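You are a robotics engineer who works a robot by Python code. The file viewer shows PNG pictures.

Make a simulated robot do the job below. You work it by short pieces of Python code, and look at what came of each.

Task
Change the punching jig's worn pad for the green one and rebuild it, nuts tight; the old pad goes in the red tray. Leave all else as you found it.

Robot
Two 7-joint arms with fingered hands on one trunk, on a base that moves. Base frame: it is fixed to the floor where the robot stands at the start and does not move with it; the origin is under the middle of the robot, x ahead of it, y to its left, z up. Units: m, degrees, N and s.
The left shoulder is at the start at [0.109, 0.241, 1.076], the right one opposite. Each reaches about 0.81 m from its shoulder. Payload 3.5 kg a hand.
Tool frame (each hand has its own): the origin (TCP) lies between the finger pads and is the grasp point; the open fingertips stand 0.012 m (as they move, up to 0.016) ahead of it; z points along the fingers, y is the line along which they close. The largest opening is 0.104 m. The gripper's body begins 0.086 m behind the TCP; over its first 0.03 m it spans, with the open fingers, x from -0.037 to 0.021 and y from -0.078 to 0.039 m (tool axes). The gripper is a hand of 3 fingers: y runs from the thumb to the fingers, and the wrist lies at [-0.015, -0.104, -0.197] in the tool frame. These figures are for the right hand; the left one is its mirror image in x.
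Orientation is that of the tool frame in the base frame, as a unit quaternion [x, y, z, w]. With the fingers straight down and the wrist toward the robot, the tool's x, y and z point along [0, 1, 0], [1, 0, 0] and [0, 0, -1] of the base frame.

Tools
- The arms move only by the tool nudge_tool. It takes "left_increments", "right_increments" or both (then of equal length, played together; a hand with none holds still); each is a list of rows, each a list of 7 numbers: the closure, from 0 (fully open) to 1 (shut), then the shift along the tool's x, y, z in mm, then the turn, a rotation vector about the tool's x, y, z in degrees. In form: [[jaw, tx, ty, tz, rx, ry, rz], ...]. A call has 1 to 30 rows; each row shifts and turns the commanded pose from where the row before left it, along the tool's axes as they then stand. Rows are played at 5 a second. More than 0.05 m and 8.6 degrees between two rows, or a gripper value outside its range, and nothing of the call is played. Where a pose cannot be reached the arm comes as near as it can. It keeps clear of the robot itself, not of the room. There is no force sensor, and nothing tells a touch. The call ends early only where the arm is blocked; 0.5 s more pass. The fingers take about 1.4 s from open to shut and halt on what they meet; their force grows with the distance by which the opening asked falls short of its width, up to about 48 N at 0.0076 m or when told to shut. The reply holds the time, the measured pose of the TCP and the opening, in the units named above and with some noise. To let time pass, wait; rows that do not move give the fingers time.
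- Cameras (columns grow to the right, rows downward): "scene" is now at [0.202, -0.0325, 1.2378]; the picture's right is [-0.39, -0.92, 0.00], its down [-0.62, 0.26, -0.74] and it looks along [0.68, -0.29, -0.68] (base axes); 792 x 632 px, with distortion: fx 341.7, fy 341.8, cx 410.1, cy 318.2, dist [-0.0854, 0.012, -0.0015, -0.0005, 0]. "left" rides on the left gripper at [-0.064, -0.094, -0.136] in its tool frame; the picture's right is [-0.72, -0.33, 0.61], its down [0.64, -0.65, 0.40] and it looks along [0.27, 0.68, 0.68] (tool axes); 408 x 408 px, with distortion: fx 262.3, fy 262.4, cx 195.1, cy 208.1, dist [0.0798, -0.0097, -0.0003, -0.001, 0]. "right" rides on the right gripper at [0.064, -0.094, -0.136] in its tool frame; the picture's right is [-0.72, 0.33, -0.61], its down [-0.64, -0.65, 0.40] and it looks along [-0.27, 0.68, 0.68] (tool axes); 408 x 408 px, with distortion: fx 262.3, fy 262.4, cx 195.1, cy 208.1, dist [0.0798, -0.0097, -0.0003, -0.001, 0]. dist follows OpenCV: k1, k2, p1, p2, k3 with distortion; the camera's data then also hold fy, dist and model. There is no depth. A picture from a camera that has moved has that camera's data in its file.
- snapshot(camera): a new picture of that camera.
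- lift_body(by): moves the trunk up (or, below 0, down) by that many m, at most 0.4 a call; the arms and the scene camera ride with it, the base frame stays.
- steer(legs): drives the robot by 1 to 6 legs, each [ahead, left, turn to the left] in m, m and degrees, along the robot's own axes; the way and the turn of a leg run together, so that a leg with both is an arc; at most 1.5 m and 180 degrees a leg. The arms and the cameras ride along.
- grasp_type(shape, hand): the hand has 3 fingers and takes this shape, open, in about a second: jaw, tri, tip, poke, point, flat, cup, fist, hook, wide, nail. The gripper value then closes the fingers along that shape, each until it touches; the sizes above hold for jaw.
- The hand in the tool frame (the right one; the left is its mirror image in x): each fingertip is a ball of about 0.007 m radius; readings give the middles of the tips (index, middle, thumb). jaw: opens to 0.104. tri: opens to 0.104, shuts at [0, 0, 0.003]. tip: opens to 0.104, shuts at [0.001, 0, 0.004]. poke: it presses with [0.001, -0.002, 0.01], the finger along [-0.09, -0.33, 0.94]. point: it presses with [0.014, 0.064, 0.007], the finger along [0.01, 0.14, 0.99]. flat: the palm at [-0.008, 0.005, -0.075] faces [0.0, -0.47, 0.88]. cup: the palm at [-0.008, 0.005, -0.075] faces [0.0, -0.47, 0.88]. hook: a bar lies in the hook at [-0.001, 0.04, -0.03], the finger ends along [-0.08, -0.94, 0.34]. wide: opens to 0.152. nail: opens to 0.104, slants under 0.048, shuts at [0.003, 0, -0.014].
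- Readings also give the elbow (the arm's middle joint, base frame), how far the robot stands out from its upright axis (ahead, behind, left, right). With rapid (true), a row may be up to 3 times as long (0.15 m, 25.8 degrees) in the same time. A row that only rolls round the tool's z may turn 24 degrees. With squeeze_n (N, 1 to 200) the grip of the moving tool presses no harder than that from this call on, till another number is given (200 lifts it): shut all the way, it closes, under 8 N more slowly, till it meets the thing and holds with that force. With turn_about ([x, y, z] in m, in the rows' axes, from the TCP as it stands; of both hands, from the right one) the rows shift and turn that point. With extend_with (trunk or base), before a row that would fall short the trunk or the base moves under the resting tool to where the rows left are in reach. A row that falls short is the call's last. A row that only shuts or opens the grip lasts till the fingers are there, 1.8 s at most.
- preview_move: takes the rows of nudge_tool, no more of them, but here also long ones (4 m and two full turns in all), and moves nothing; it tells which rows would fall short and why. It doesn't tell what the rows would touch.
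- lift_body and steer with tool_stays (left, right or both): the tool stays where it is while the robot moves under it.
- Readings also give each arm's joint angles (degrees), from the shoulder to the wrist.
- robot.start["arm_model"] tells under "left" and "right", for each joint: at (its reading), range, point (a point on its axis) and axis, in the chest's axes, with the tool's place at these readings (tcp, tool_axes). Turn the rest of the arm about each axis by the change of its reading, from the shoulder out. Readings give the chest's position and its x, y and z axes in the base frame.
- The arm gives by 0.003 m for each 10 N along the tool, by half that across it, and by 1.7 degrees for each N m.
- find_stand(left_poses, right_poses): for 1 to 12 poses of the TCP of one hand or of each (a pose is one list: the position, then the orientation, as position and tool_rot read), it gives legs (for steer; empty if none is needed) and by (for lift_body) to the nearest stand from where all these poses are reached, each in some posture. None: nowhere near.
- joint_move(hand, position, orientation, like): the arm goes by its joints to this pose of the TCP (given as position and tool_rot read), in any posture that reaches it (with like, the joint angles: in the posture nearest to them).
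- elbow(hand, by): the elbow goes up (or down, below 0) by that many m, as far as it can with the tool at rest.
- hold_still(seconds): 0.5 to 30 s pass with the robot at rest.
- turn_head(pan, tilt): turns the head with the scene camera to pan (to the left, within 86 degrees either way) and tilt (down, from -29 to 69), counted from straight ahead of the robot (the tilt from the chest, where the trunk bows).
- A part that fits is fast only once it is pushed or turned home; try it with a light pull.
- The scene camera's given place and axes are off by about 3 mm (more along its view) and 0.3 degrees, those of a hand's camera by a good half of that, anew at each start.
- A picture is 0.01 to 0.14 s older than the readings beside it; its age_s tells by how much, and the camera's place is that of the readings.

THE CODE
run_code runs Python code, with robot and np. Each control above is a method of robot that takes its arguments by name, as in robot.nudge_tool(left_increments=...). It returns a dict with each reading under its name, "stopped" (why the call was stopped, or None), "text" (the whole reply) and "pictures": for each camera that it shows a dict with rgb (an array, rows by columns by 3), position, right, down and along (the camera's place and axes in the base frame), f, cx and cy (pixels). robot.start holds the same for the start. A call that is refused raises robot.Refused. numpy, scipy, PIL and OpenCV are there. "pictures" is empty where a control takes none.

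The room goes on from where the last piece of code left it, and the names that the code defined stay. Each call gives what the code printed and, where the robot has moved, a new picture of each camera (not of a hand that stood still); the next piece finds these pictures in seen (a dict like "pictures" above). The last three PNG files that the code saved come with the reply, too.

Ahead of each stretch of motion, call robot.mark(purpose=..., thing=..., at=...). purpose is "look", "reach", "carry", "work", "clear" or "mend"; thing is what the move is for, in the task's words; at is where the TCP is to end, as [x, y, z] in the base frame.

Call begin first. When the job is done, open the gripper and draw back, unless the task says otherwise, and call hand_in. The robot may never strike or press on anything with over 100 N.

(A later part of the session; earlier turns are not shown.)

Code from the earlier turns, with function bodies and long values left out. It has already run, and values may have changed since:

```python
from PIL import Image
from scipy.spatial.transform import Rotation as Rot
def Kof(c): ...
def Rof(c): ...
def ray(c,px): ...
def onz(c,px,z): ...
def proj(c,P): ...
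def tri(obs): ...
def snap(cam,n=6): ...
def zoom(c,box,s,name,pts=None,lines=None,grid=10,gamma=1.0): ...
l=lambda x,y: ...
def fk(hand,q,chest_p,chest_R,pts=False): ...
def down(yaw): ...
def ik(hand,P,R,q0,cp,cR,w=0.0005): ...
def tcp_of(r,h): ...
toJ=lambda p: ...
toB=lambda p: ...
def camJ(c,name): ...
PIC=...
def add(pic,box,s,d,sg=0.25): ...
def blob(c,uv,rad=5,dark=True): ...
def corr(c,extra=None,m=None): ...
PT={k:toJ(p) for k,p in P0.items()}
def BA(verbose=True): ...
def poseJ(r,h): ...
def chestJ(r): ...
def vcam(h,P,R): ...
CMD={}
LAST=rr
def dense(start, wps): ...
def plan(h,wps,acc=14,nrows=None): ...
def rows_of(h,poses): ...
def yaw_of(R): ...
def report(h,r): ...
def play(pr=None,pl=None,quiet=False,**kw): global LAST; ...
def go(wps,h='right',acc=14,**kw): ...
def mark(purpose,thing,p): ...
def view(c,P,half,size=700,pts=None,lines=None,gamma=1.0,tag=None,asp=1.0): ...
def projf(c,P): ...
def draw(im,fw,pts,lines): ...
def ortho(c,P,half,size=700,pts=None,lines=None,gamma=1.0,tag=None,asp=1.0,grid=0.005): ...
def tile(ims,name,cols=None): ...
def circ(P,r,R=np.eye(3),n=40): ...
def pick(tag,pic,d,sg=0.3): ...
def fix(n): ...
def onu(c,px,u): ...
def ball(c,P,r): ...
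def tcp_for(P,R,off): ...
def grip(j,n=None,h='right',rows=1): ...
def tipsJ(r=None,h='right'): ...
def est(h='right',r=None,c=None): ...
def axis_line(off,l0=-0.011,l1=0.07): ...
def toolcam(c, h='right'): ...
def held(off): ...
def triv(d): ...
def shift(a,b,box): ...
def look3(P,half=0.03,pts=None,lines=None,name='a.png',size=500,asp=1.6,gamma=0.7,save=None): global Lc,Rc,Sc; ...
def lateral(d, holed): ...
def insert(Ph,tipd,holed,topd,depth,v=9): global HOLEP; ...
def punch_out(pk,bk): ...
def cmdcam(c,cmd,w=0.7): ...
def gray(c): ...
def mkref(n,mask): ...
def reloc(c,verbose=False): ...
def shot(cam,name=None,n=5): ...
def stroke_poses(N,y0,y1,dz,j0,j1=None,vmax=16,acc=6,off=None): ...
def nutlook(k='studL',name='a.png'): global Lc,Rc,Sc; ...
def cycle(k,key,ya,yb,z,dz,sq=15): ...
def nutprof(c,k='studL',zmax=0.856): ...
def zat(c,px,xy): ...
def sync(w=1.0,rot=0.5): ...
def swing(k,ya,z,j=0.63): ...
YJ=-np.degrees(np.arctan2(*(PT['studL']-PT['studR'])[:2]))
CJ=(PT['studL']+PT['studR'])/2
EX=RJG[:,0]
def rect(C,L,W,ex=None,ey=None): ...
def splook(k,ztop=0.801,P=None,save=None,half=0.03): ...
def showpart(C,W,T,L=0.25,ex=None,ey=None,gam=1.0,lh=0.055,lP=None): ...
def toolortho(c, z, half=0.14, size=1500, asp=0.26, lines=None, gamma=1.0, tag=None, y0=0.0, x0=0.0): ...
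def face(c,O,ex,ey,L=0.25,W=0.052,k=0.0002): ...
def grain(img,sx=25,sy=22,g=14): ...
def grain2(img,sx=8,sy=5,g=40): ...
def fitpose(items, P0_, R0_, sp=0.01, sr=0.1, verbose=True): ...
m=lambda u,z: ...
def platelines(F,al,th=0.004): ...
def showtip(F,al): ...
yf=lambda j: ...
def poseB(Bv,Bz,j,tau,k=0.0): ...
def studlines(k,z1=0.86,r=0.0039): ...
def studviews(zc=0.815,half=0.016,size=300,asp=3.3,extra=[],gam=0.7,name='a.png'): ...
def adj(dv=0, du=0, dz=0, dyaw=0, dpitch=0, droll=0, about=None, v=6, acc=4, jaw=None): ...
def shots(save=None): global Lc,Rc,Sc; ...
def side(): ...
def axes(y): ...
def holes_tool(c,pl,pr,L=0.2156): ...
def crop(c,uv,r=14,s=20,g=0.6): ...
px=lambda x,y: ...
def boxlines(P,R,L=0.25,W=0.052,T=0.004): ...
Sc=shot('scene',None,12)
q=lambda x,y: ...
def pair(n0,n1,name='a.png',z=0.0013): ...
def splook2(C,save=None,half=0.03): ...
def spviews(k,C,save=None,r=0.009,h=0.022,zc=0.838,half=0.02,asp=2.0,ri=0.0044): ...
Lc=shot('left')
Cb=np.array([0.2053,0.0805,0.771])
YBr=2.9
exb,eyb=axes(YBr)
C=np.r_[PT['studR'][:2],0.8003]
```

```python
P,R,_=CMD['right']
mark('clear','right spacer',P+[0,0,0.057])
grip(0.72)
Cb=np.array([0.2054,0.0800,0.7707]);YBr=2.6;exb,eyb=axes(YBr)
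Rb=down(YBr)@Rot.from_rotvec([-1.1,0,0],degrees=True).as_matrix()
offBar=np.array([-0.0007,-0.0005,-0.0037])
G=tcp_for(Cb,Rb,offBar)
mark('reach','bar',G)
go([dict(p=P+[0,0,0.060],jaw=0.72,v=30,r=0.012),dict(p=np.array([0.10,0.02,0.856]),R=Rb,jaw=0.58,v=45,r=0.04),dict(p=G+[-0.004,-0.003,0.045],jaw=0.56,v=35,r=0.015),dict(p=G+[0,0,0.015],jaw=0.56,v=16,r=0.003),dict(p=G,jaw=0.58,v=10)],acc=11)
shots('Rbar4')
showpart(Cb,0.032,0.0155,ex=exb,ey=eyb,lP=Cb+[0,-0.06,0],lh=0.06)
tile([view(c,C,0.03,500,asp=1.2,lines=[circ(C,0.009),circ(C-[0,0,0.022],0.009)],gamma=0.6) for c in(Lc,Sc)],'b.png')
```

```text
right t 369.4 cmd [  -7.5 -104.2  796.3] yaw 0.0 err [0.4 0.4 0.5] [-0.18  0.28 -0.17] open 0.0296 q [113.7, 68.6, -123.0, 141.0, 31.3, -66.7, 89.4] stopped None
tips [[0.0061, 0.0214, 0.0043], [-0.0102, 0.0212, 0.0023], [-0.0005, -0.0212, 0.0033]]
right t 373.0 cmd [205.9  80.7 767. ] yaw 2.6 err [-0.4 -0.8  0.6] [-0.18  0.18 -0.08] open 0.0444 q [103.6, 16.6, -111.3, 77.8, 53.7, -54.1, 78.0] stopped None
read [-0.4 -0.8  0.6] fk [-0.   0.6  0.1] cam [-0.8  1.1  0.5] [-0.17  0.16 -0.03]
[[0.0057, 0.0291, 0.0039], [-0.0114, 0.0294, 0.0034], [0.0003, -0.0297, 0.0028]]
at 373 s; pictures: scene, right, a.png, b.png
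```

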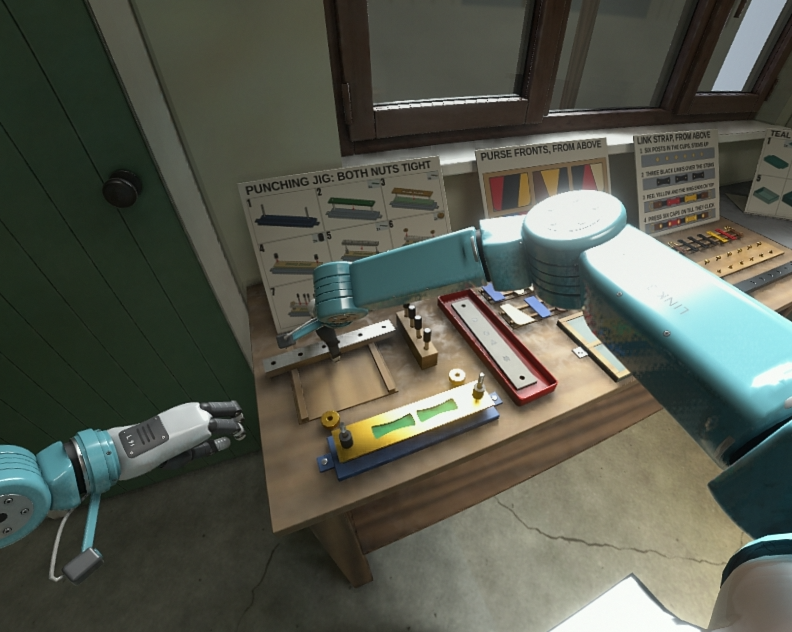

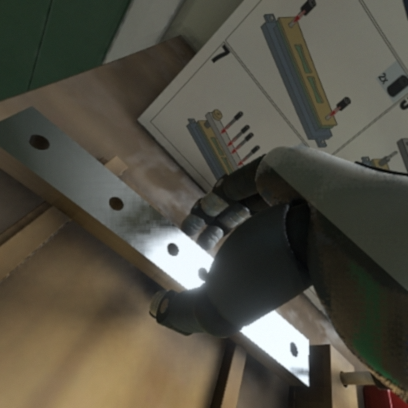

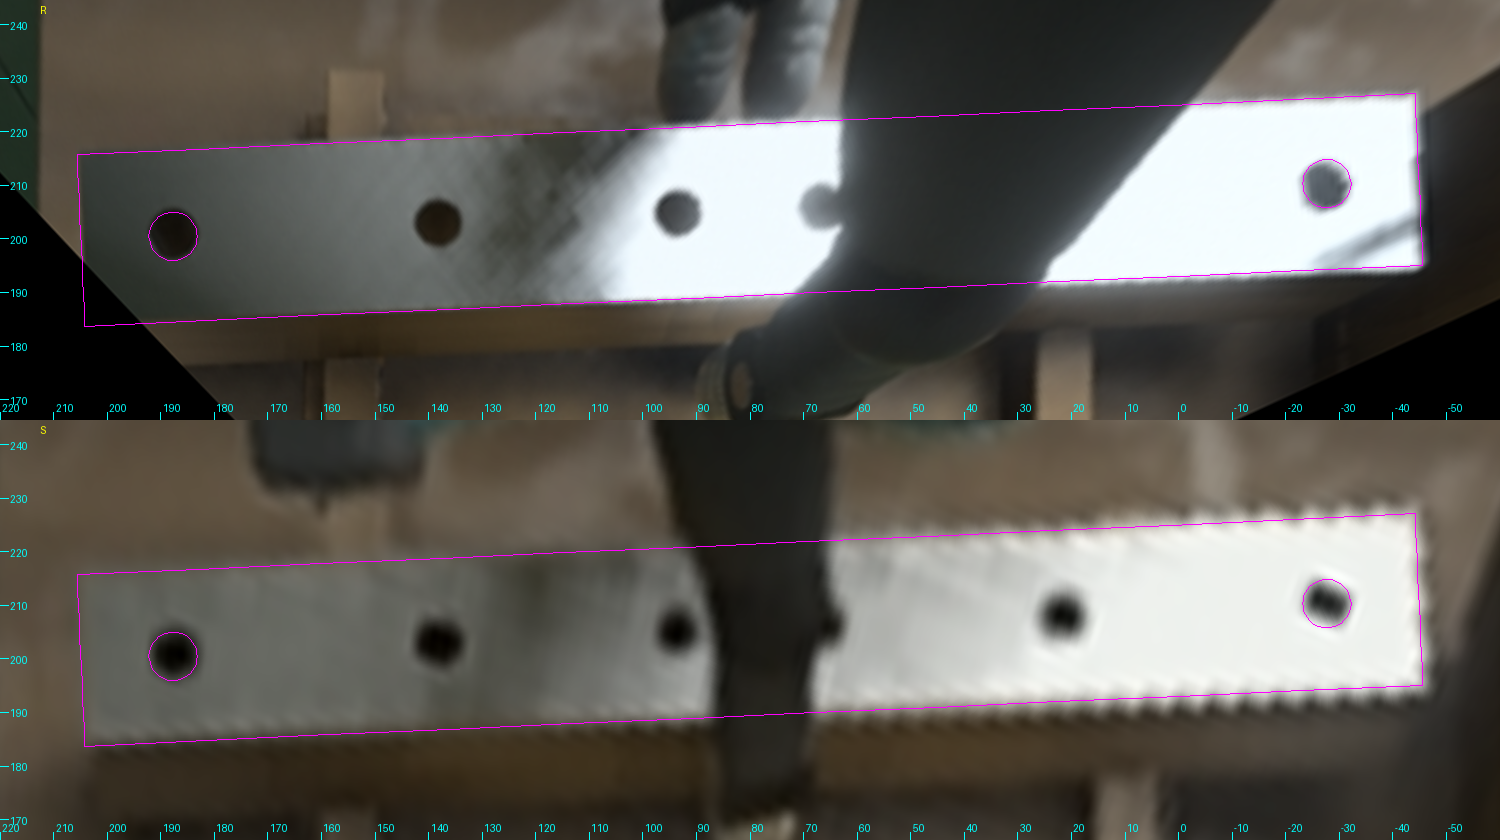

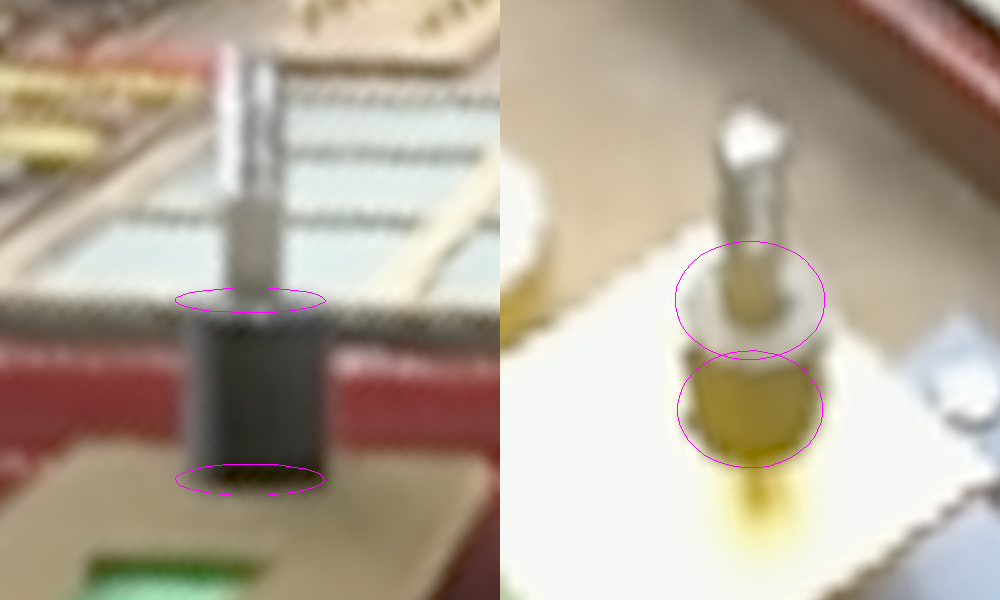

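```python
grip(1.0,35,rows=3)
c=shot('right','Rbar5');P=CMD['right'][0]
Rbj=down(YJ)@Rot.from_rotvec([-1.1,0,0],degrees=True).as_matrix()
Th=tcp_for(np.r_[CJ[:2],0.857],Rbj,offBar)
mark('carry','bar',Th-[0,0,0.041])
assert LAST['right_opening']>0.02
go([dict(p=P+[0,0,0.022],v=12)],acc=6)
print(LAST['right_fingertips']);assert LAST['right_opening']>0.02
go([dict(p=np.array([0.19,0.080,0.845]),v=22,r=0.025),dict(p=np.array([0.08,0.035,0.866]),R=Rbj,v=28,r=0.02),dict(p=Th+[0,0,0.007],v=20,r=0.005),dict(p=Th,v=6)],acc=6)
shots('Rbar6');studviews(zc=0.828)
def endview(ztop,W,T,name='b.png'):
    Cq=np.r_[CJ[:2],ztop]
    ln=[rect(Cq,0.25,W),rect(Cq-[0,0,T],0.25,W),circ(Cq+0.1078*EX,0.0045),circ(Cq-0.1078*EX,0.0045)]+studlines('studL')+studlines('studR')
    tile([view(Lc,Cq+[0,0.07,-0.01],0.045,1500,lines=l,asp=0.45,gamma=0.6,tag='L') for l in(None,ln)],name,1)
endview(0.857,0.032,0.0155)
```

```text
right t 374.9 cmd [205.9  80.7 767. ] yaw 2.6 err [-0.3 -0.7  1. ] [-0.27  0.25 -0.17] open 0.0214 q [103.6, 16.5, -111.3, 77.7, 53.8, -54.2, 78.1] stopped None
tips [[0.0178, 0.0134, 0.0019], [-0.0111, 0.021, 0.0041], [-0.0037, -0.0217, 0.0027]]
right t 376.2 cmd [205.9  80.7 789. ] yaw 2.6 err [ 1.   0.8 -1.8] [-0.18  0.18  0.08] open 0.023 q [105.6, 17.4, -110.0, 79.4, 55.6, -55.9, 76.5] stopped None
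[[0.0034, 0.0186, 0.0044], [-0.0116, 0.0168, 0.0015], [0.0044, -0.0214, 0.0027]]
right t 379.7 cmd [ -3.9  -0.6 853.3] yaw -0.7 err [ 1.6 -0.9 -0.4] [ 0.04  0.04 -0.33] open 0.0225 q [119.0, 44.4, -112.2, 140.2, 49.2, -80.9, 103.6] stopped None
read [ 1.6 -0.9 -0.4] fk [ 0.6  0.7 -0.1] cam [1.2 0.7 2.3] [-0.    0.09 -0.31]
[[0.0003, 0.0193, 0.0037], [-0.0093, 0.0202, 0.0034], [-0.0039, -0.02, 0.0024]]
at 380 s; pictures: scene, right, a.png, b.png
```

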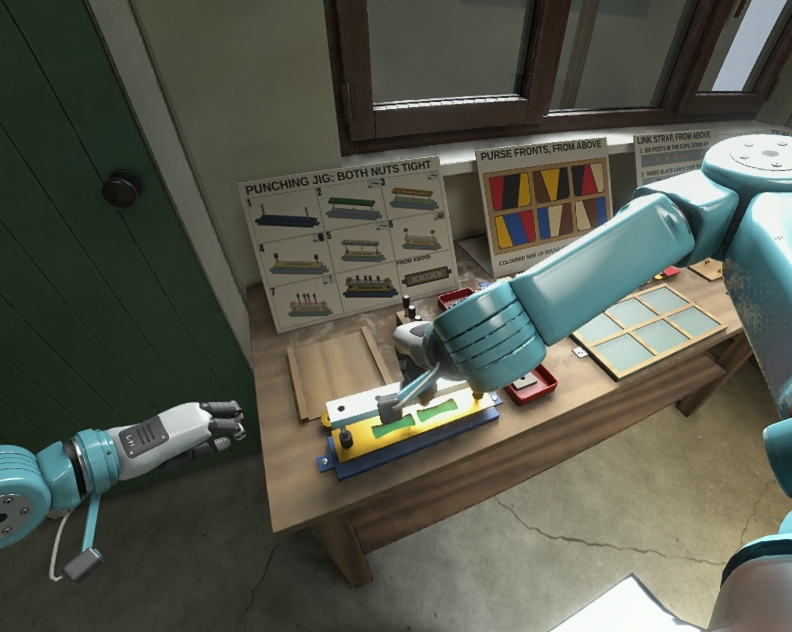

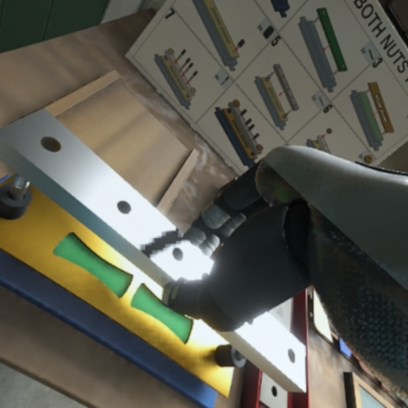

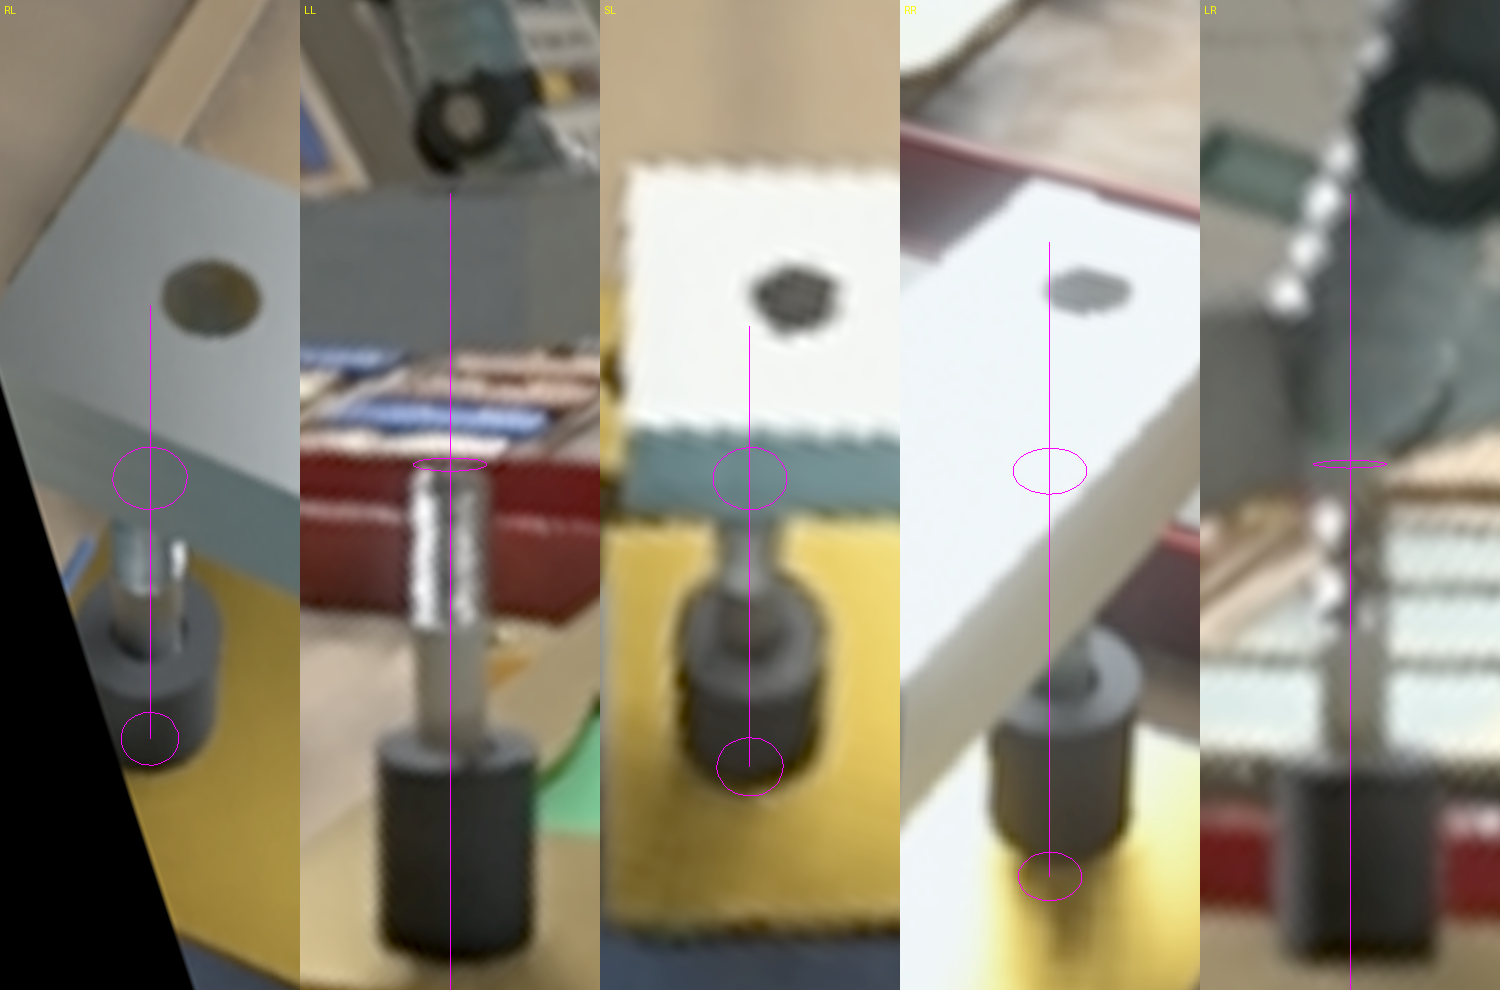

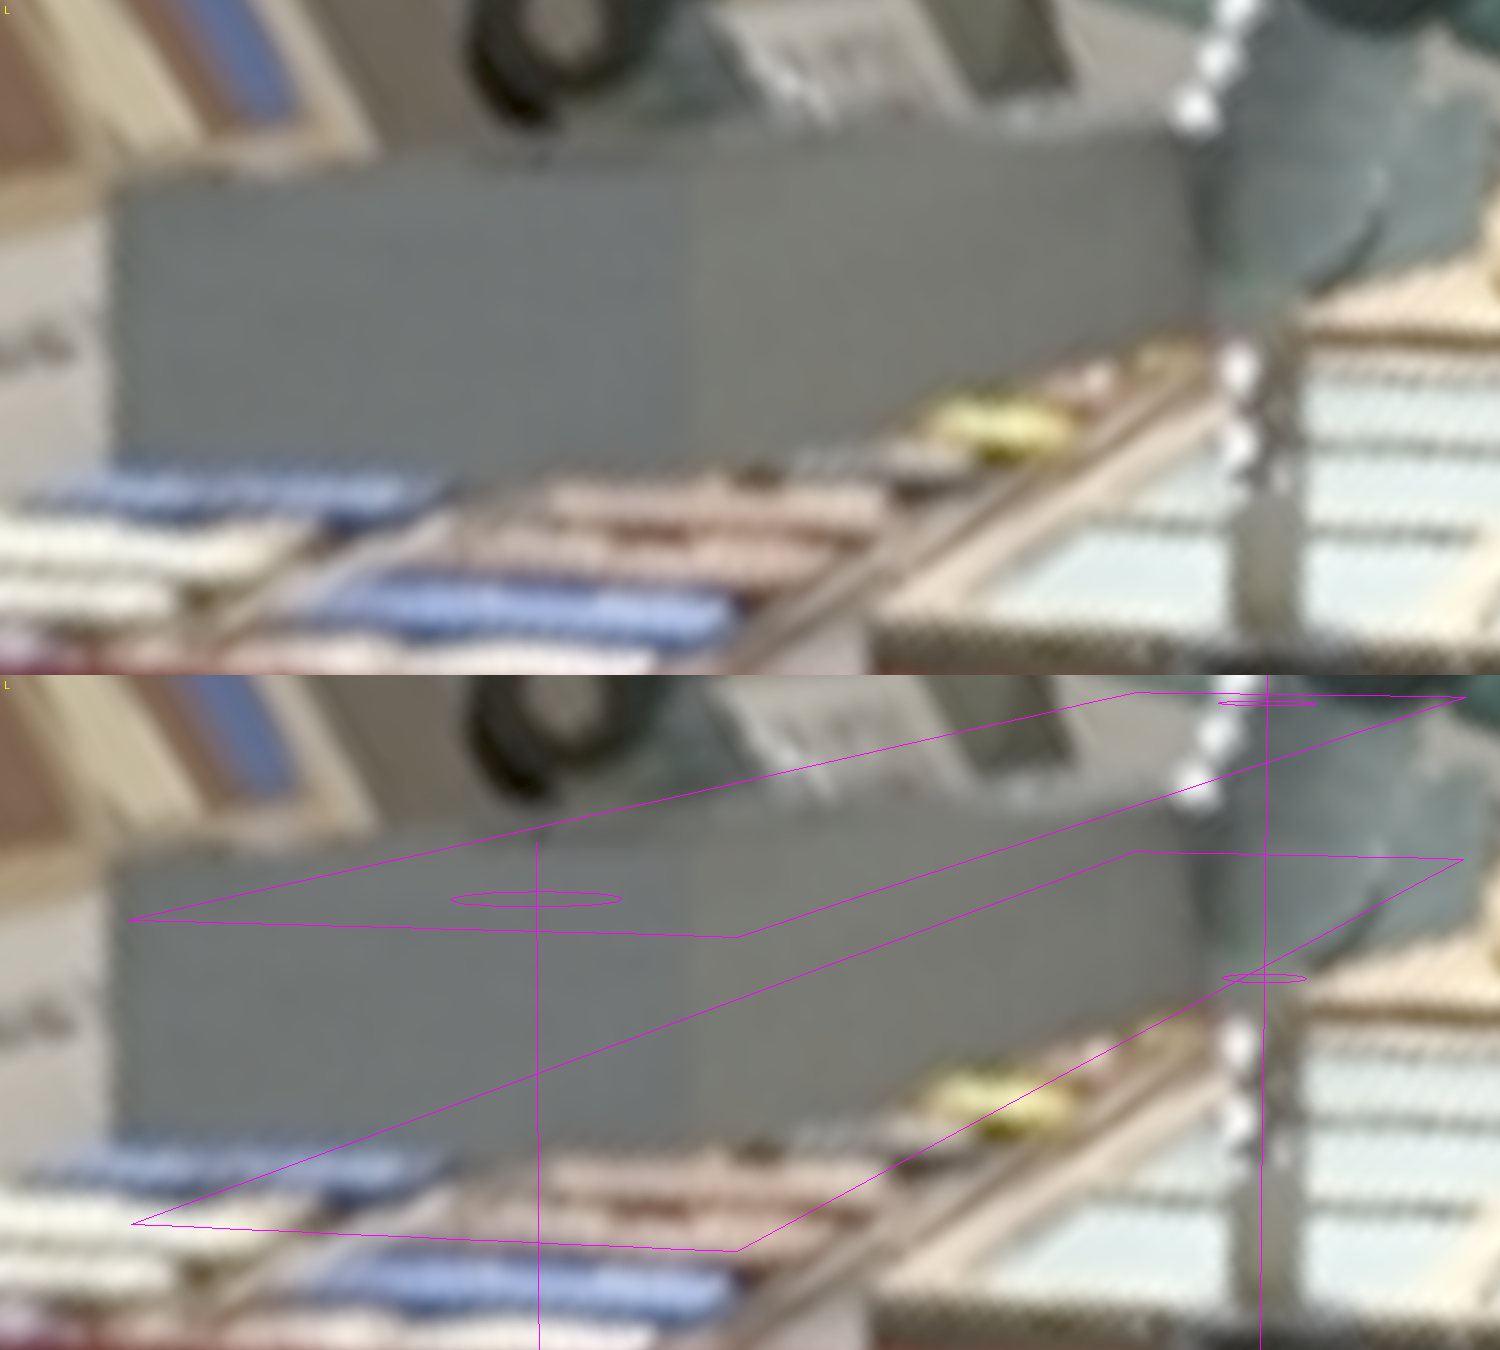

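```python
ims=[]
for k in range(3):
    r=robot.snapshot(camera='right');print(r.get('t'),r.get('right_fingertips'),r.get('right_opening'))
    ims.append(Image.fromarray(r['pictures']['right']['rgb']).crop((130,180,270,340)).resize((490,560),Image.BICUBIC))
for n in('Rbar4','Rbar5','Rbar6'):
    ims.append(Image.fromarray(PIC[n]['rgb']).crop((130,180,270,340)).resize((490,560),Image.BICUBIC))
tile(ims,'a.png',3)
```

```text
None None None
None None None
None None None
at 380 s; pictures: a.png
```

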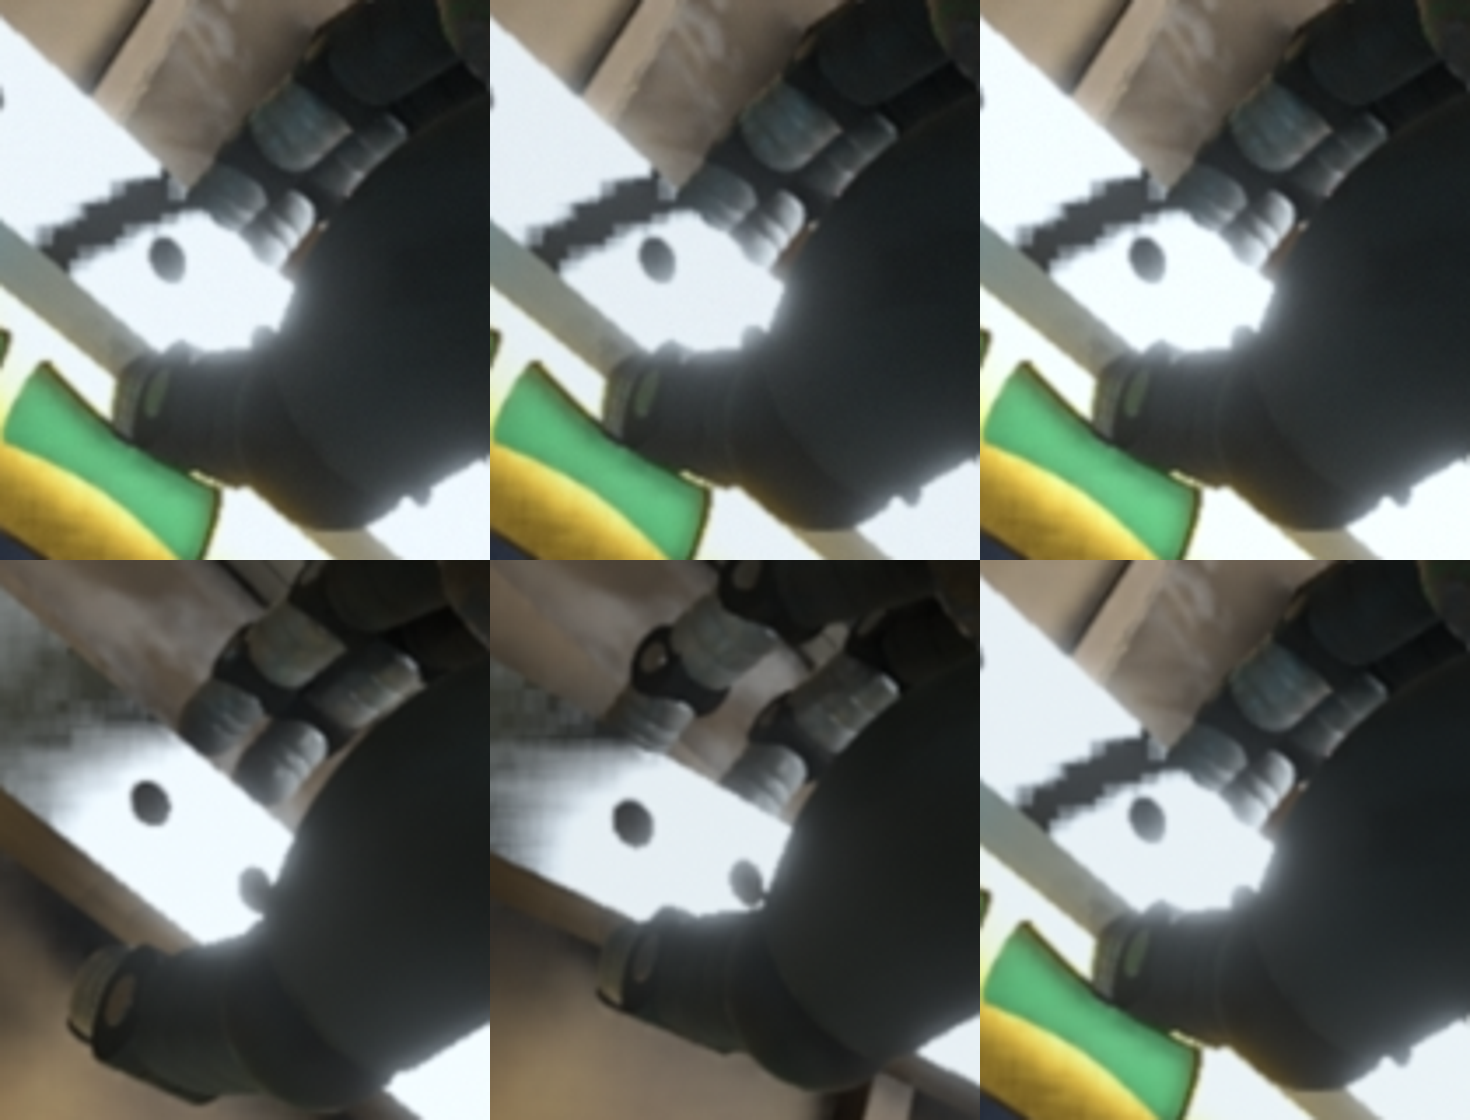

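```python
play([tuple(CMD['right'])],squeeze_n=24,quiet=True)
adj(-1.0,4.9,-3.5,1.0,dpitch=-2.6,droll=-2.0,about=np.r_[CJ[:2]+[0.001,-0.0049],0.856],v=4,acc=3)
shots('Rbar7');studviews(zc=0.828);endview(0.8525,0.032,0.0155)
```

```text
right t 381.8 cmd [ -4.9   4.1 849.5] yaw 0.4 err [ 0.9 -0.6 -1.2] [ 0.11  0.25 -0.3 ] open 0.0229 q [118.1, 41.4, -113.0, 140.8, 46.5, -84.2, 105.2] stopped None
read [ 0.9 -0.6 -1.2] fk [ 0.1 -0.1 -0.9] cam [1.7 0.1 1.2] [ 0.22  0.25 -0.3 ]
[[0.0066, 0.0188, 0.0043], [-0.0126, 0.0205, 0.0042], [-0.0002, -0.0208, 0.0037]]
at 382 s; pictures: scene, right, a.png, b.png
```

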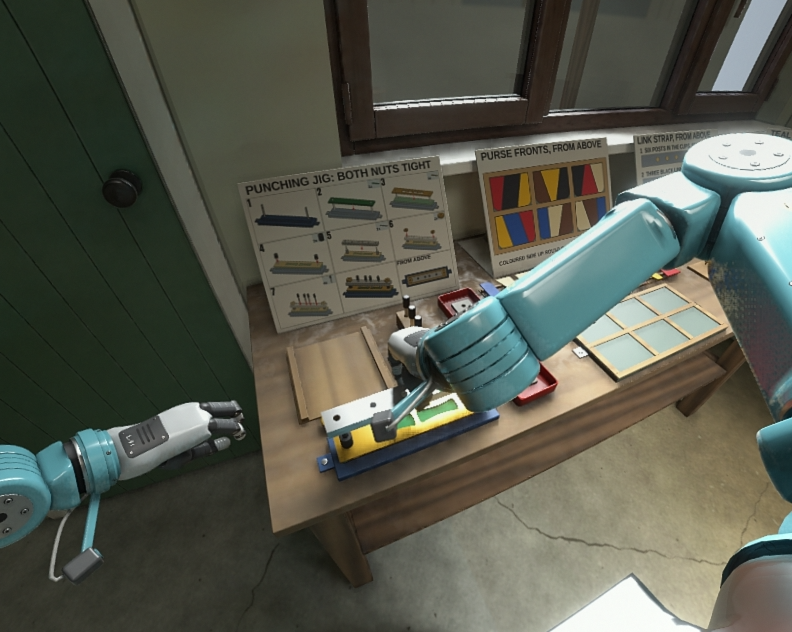

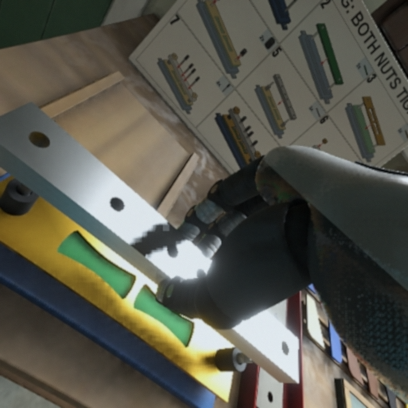

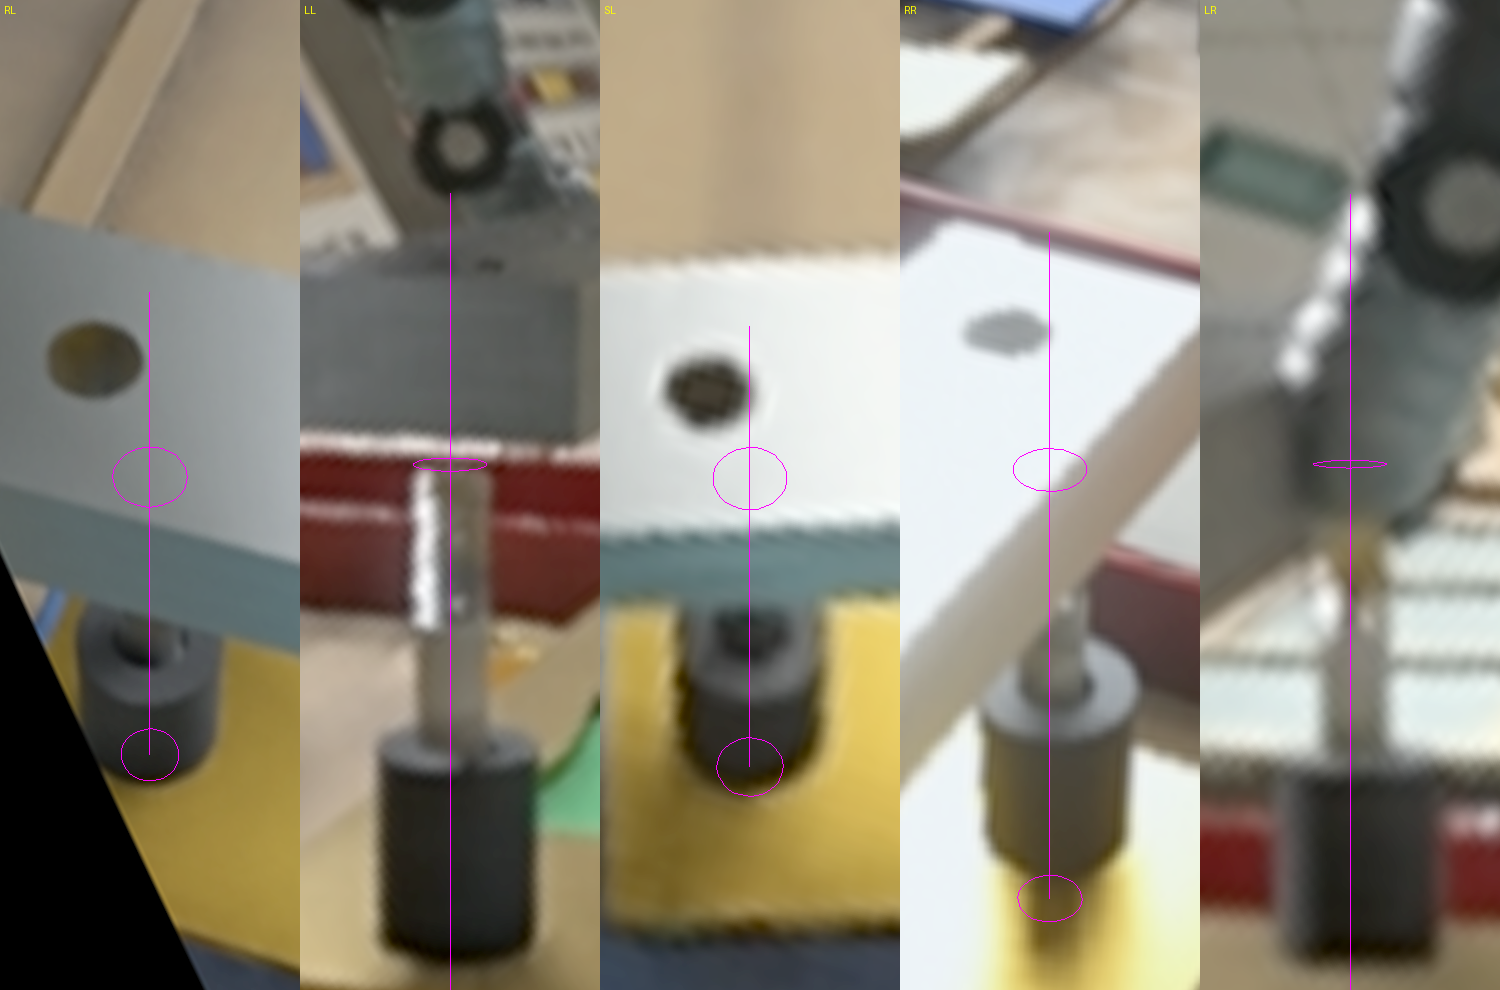

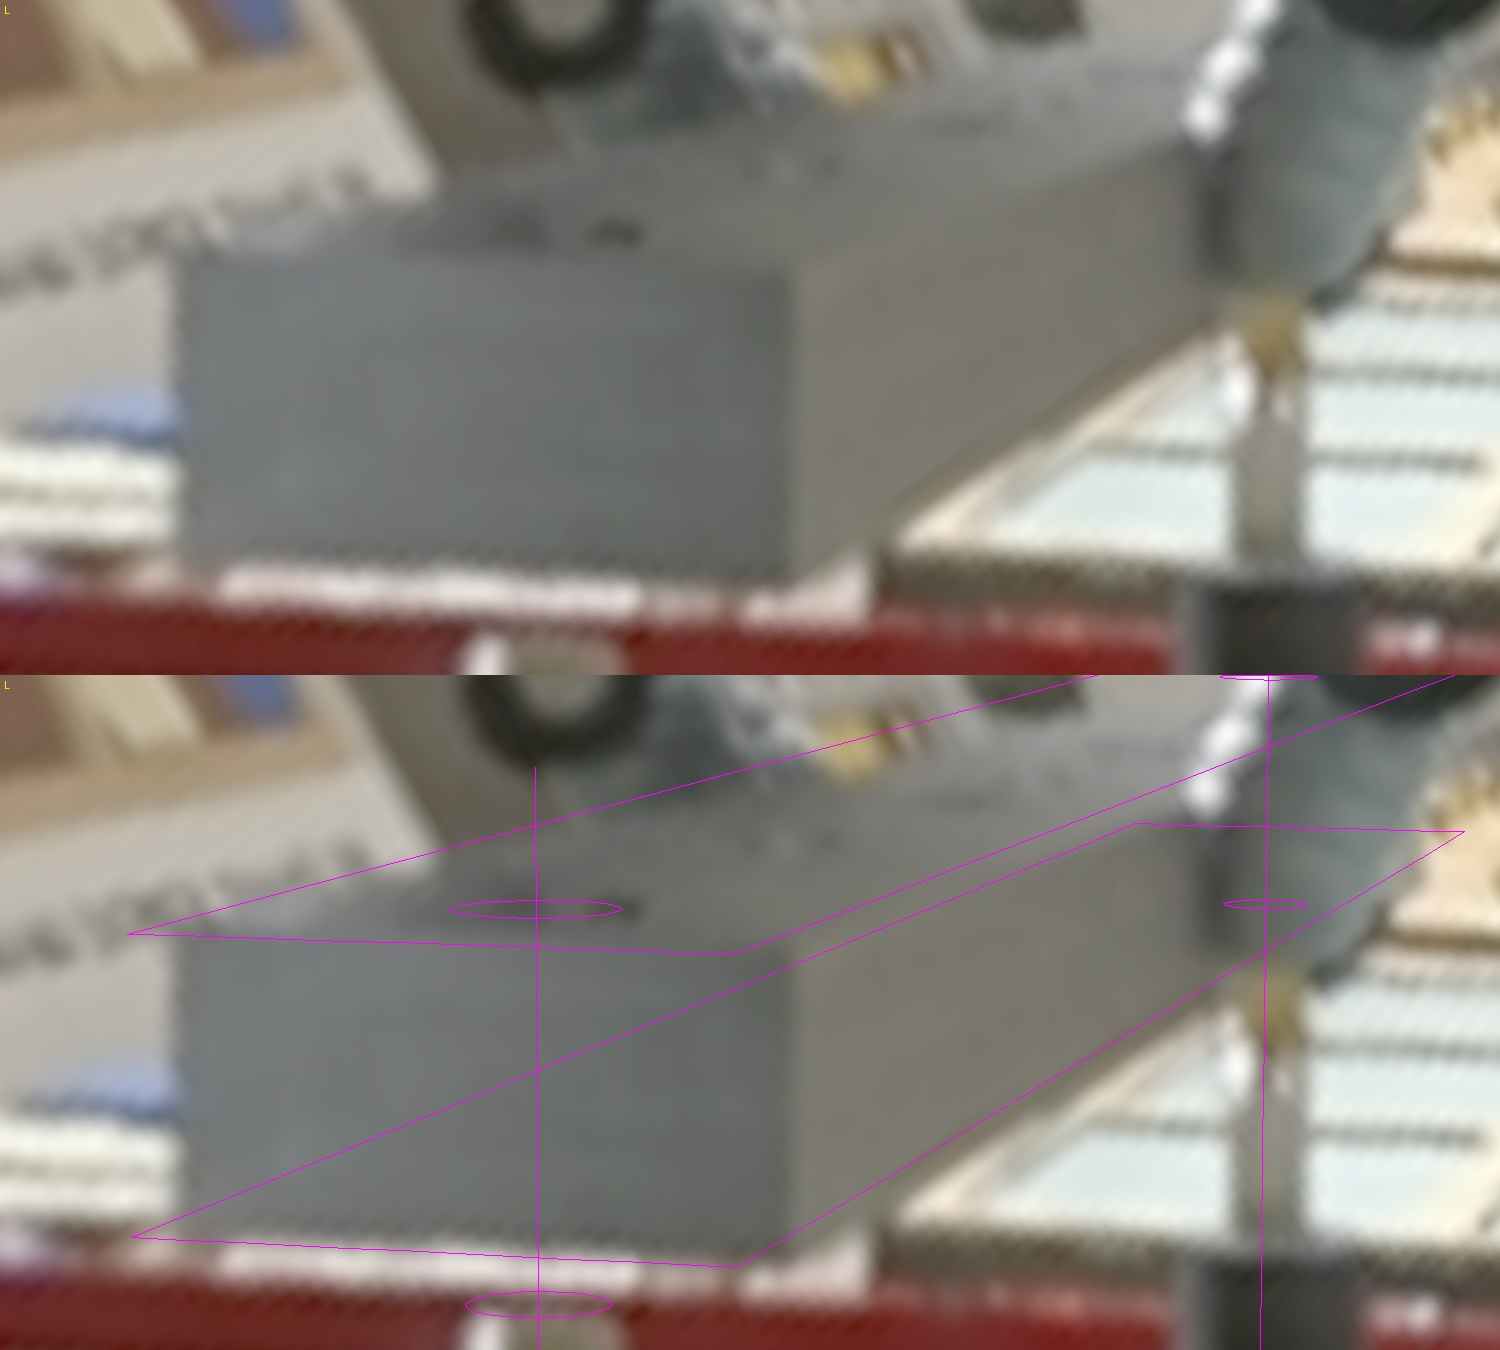

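```python
adj(0.25,-4.05,-1.5,-1.8,dpitch=-0.9,about=np.r_[CJ[:2]+[-0.0003,0.004],0.8513],v=3,acc=2)
shots('Rbar8');studviews(zc=0.828);endview(0.8498,0.032,0.0155)
```

```text
right t 383.1 cmd [ -4.6   0.1 848. ] yaw -1.4 err [-0.3  0.2  0.1] [ 0.24  0.29 -0.08] open 0.0229 q [118.0, 40.9, -113.0, 140.7, 46.9, -85.8, 106.2] stopped None
read [-0.3  0.2  0.1] fk [-0.3  0.4  0.1] cam [ 0.6 -0.   2.4] [ 0.33  0.22 -0.15]
[[0.0066, 0.0188, 0.0043], [-0.0126, 0.0205, 0.0042], [-0.0002, -0.0208, 0.0037]]
at 383 s; pictures: scene, right, a.png, b.png
```

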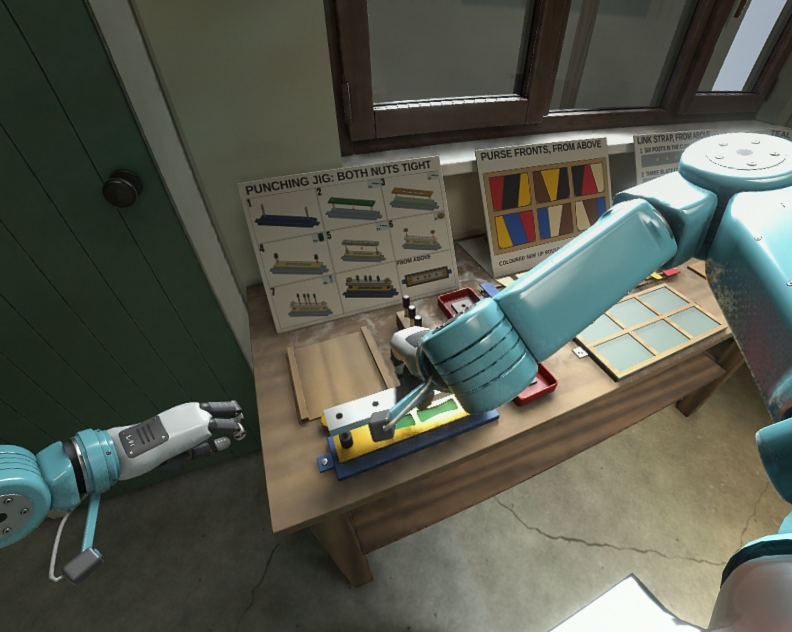

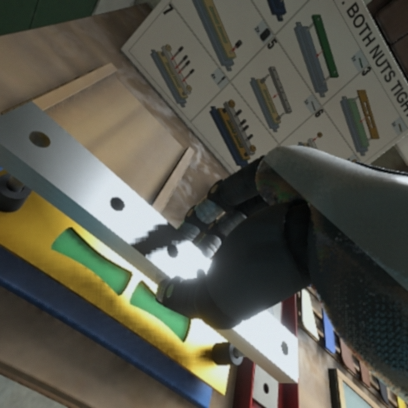

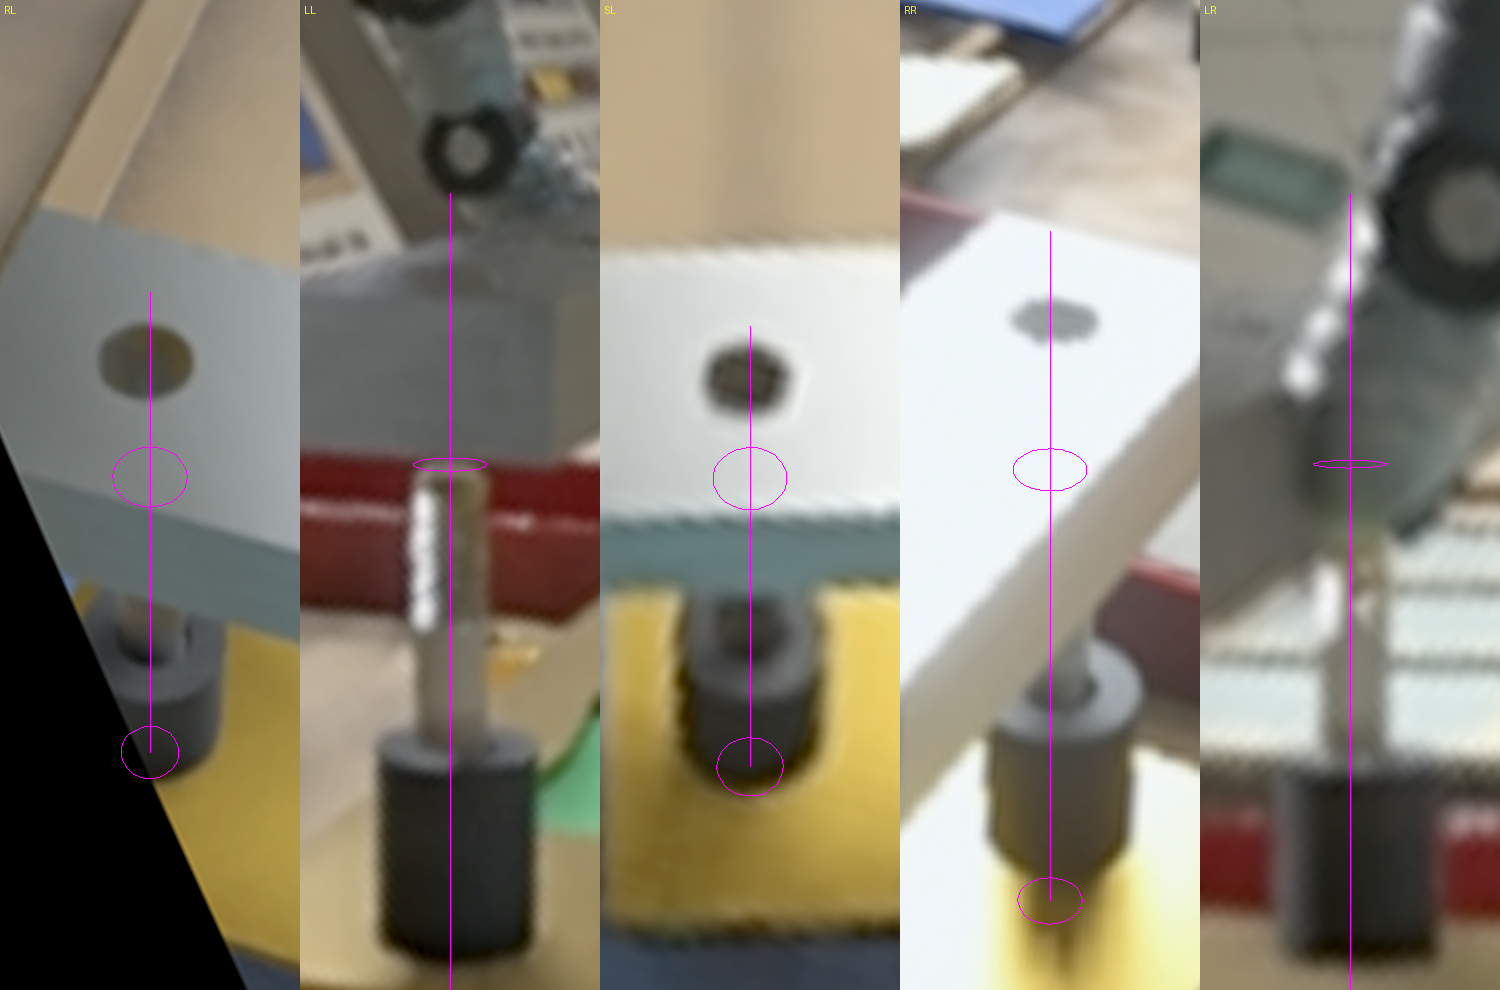

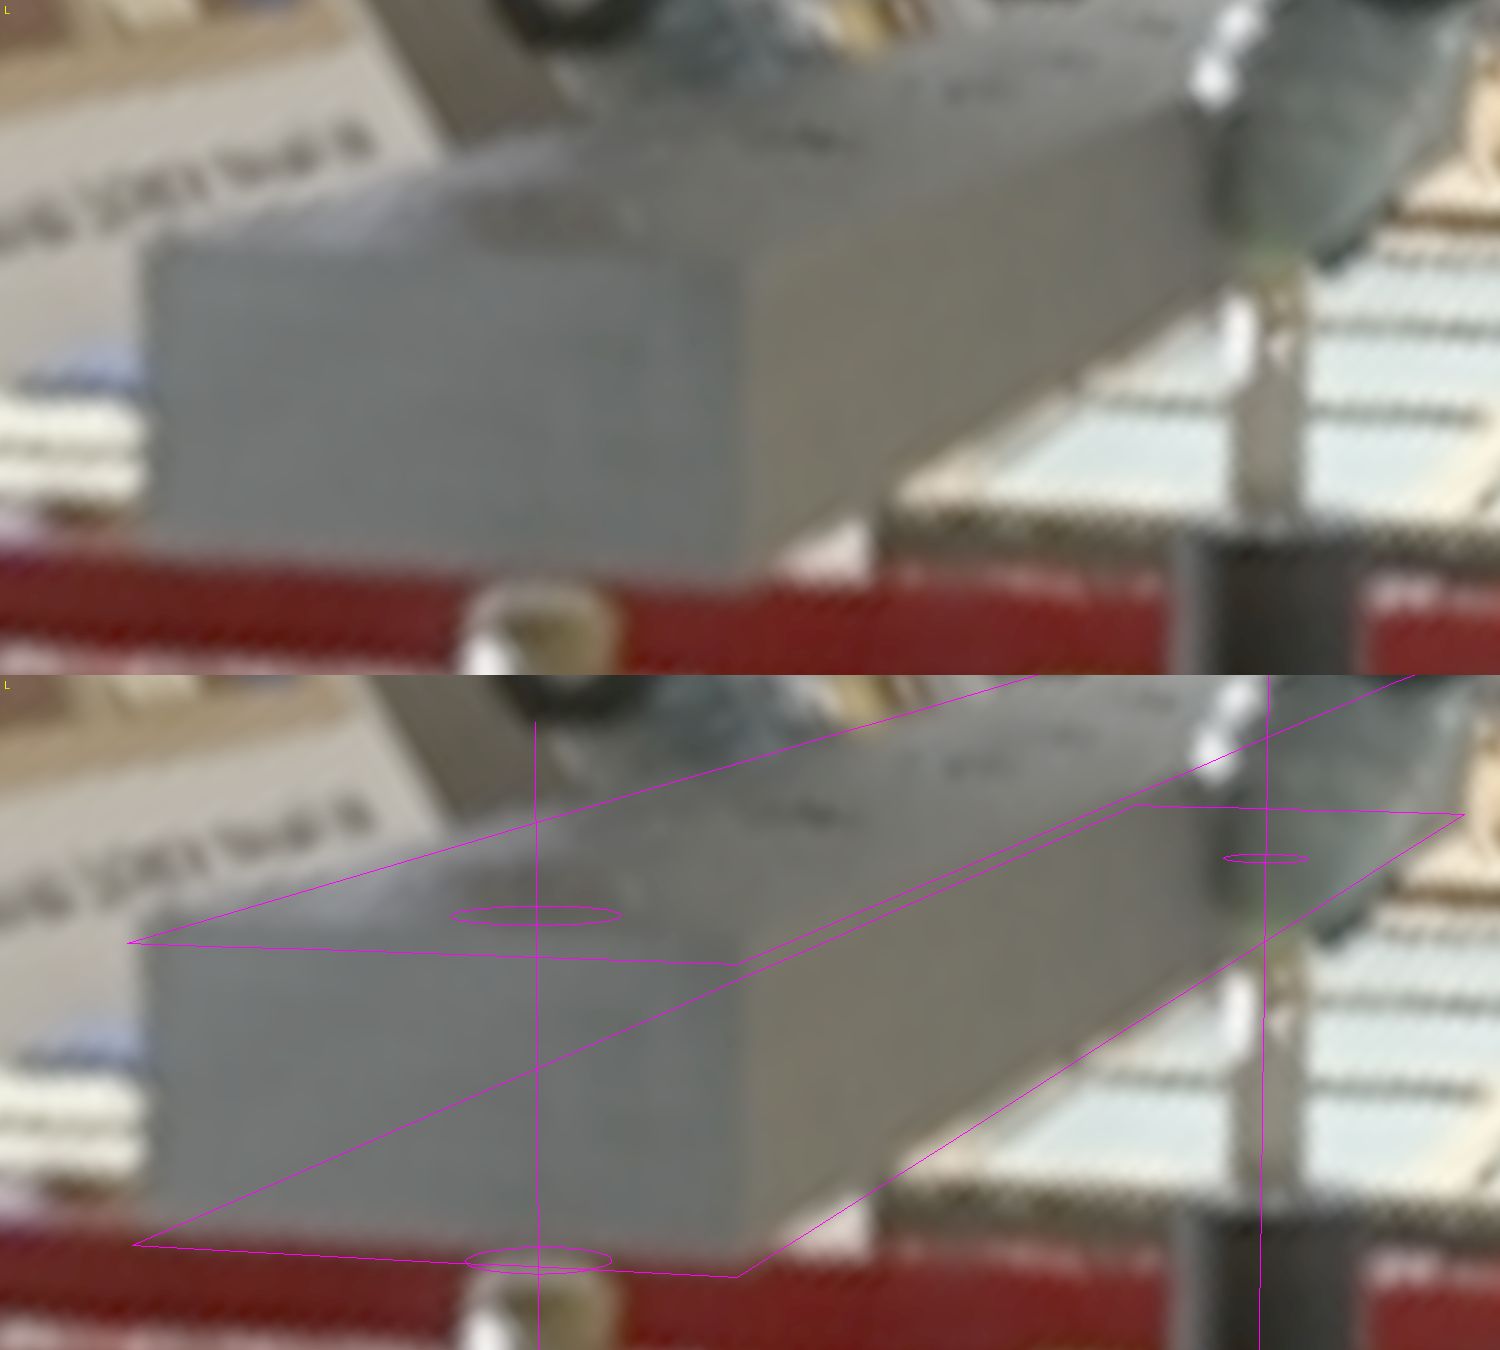

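```python
adj(0,-0.3,-12,-0.15,dpitch=-0.2,v=3.5)
shots('Rbar9');studviews(zc=0.822);endview(0.8383,0.032,0.0155)
print([blob(PIC[n],(117,204),9).round(2) for n in('Rbar8','Rbar9')])
```

```text
right t 384.3 cmd [ -4.6  -0.2 836. ] yaw -1.5 err [ 0.5  0.  -0.5] [-0.07  0.41  0.21] open 0.0229 q [116.2, 40.2, -114.1, 139.9, 44.9, -85.9, 106.6] stopped None
read [ 0.5  0.  -0.5] fk [-0.   0.2 -0.5] cam [0.8 0.9 1.9] [0.01 0.41 0.15]
[[0.0066, 0.0188, 0.0043], [-0.0126, 0.0205, 0.0042], [-0.0002, -0.0208, 0.0037]]
[array([116.74, 203.54]), array([116.68, 203.51])]
at 384 s; pictures: scene, right, a.png, b.png
```

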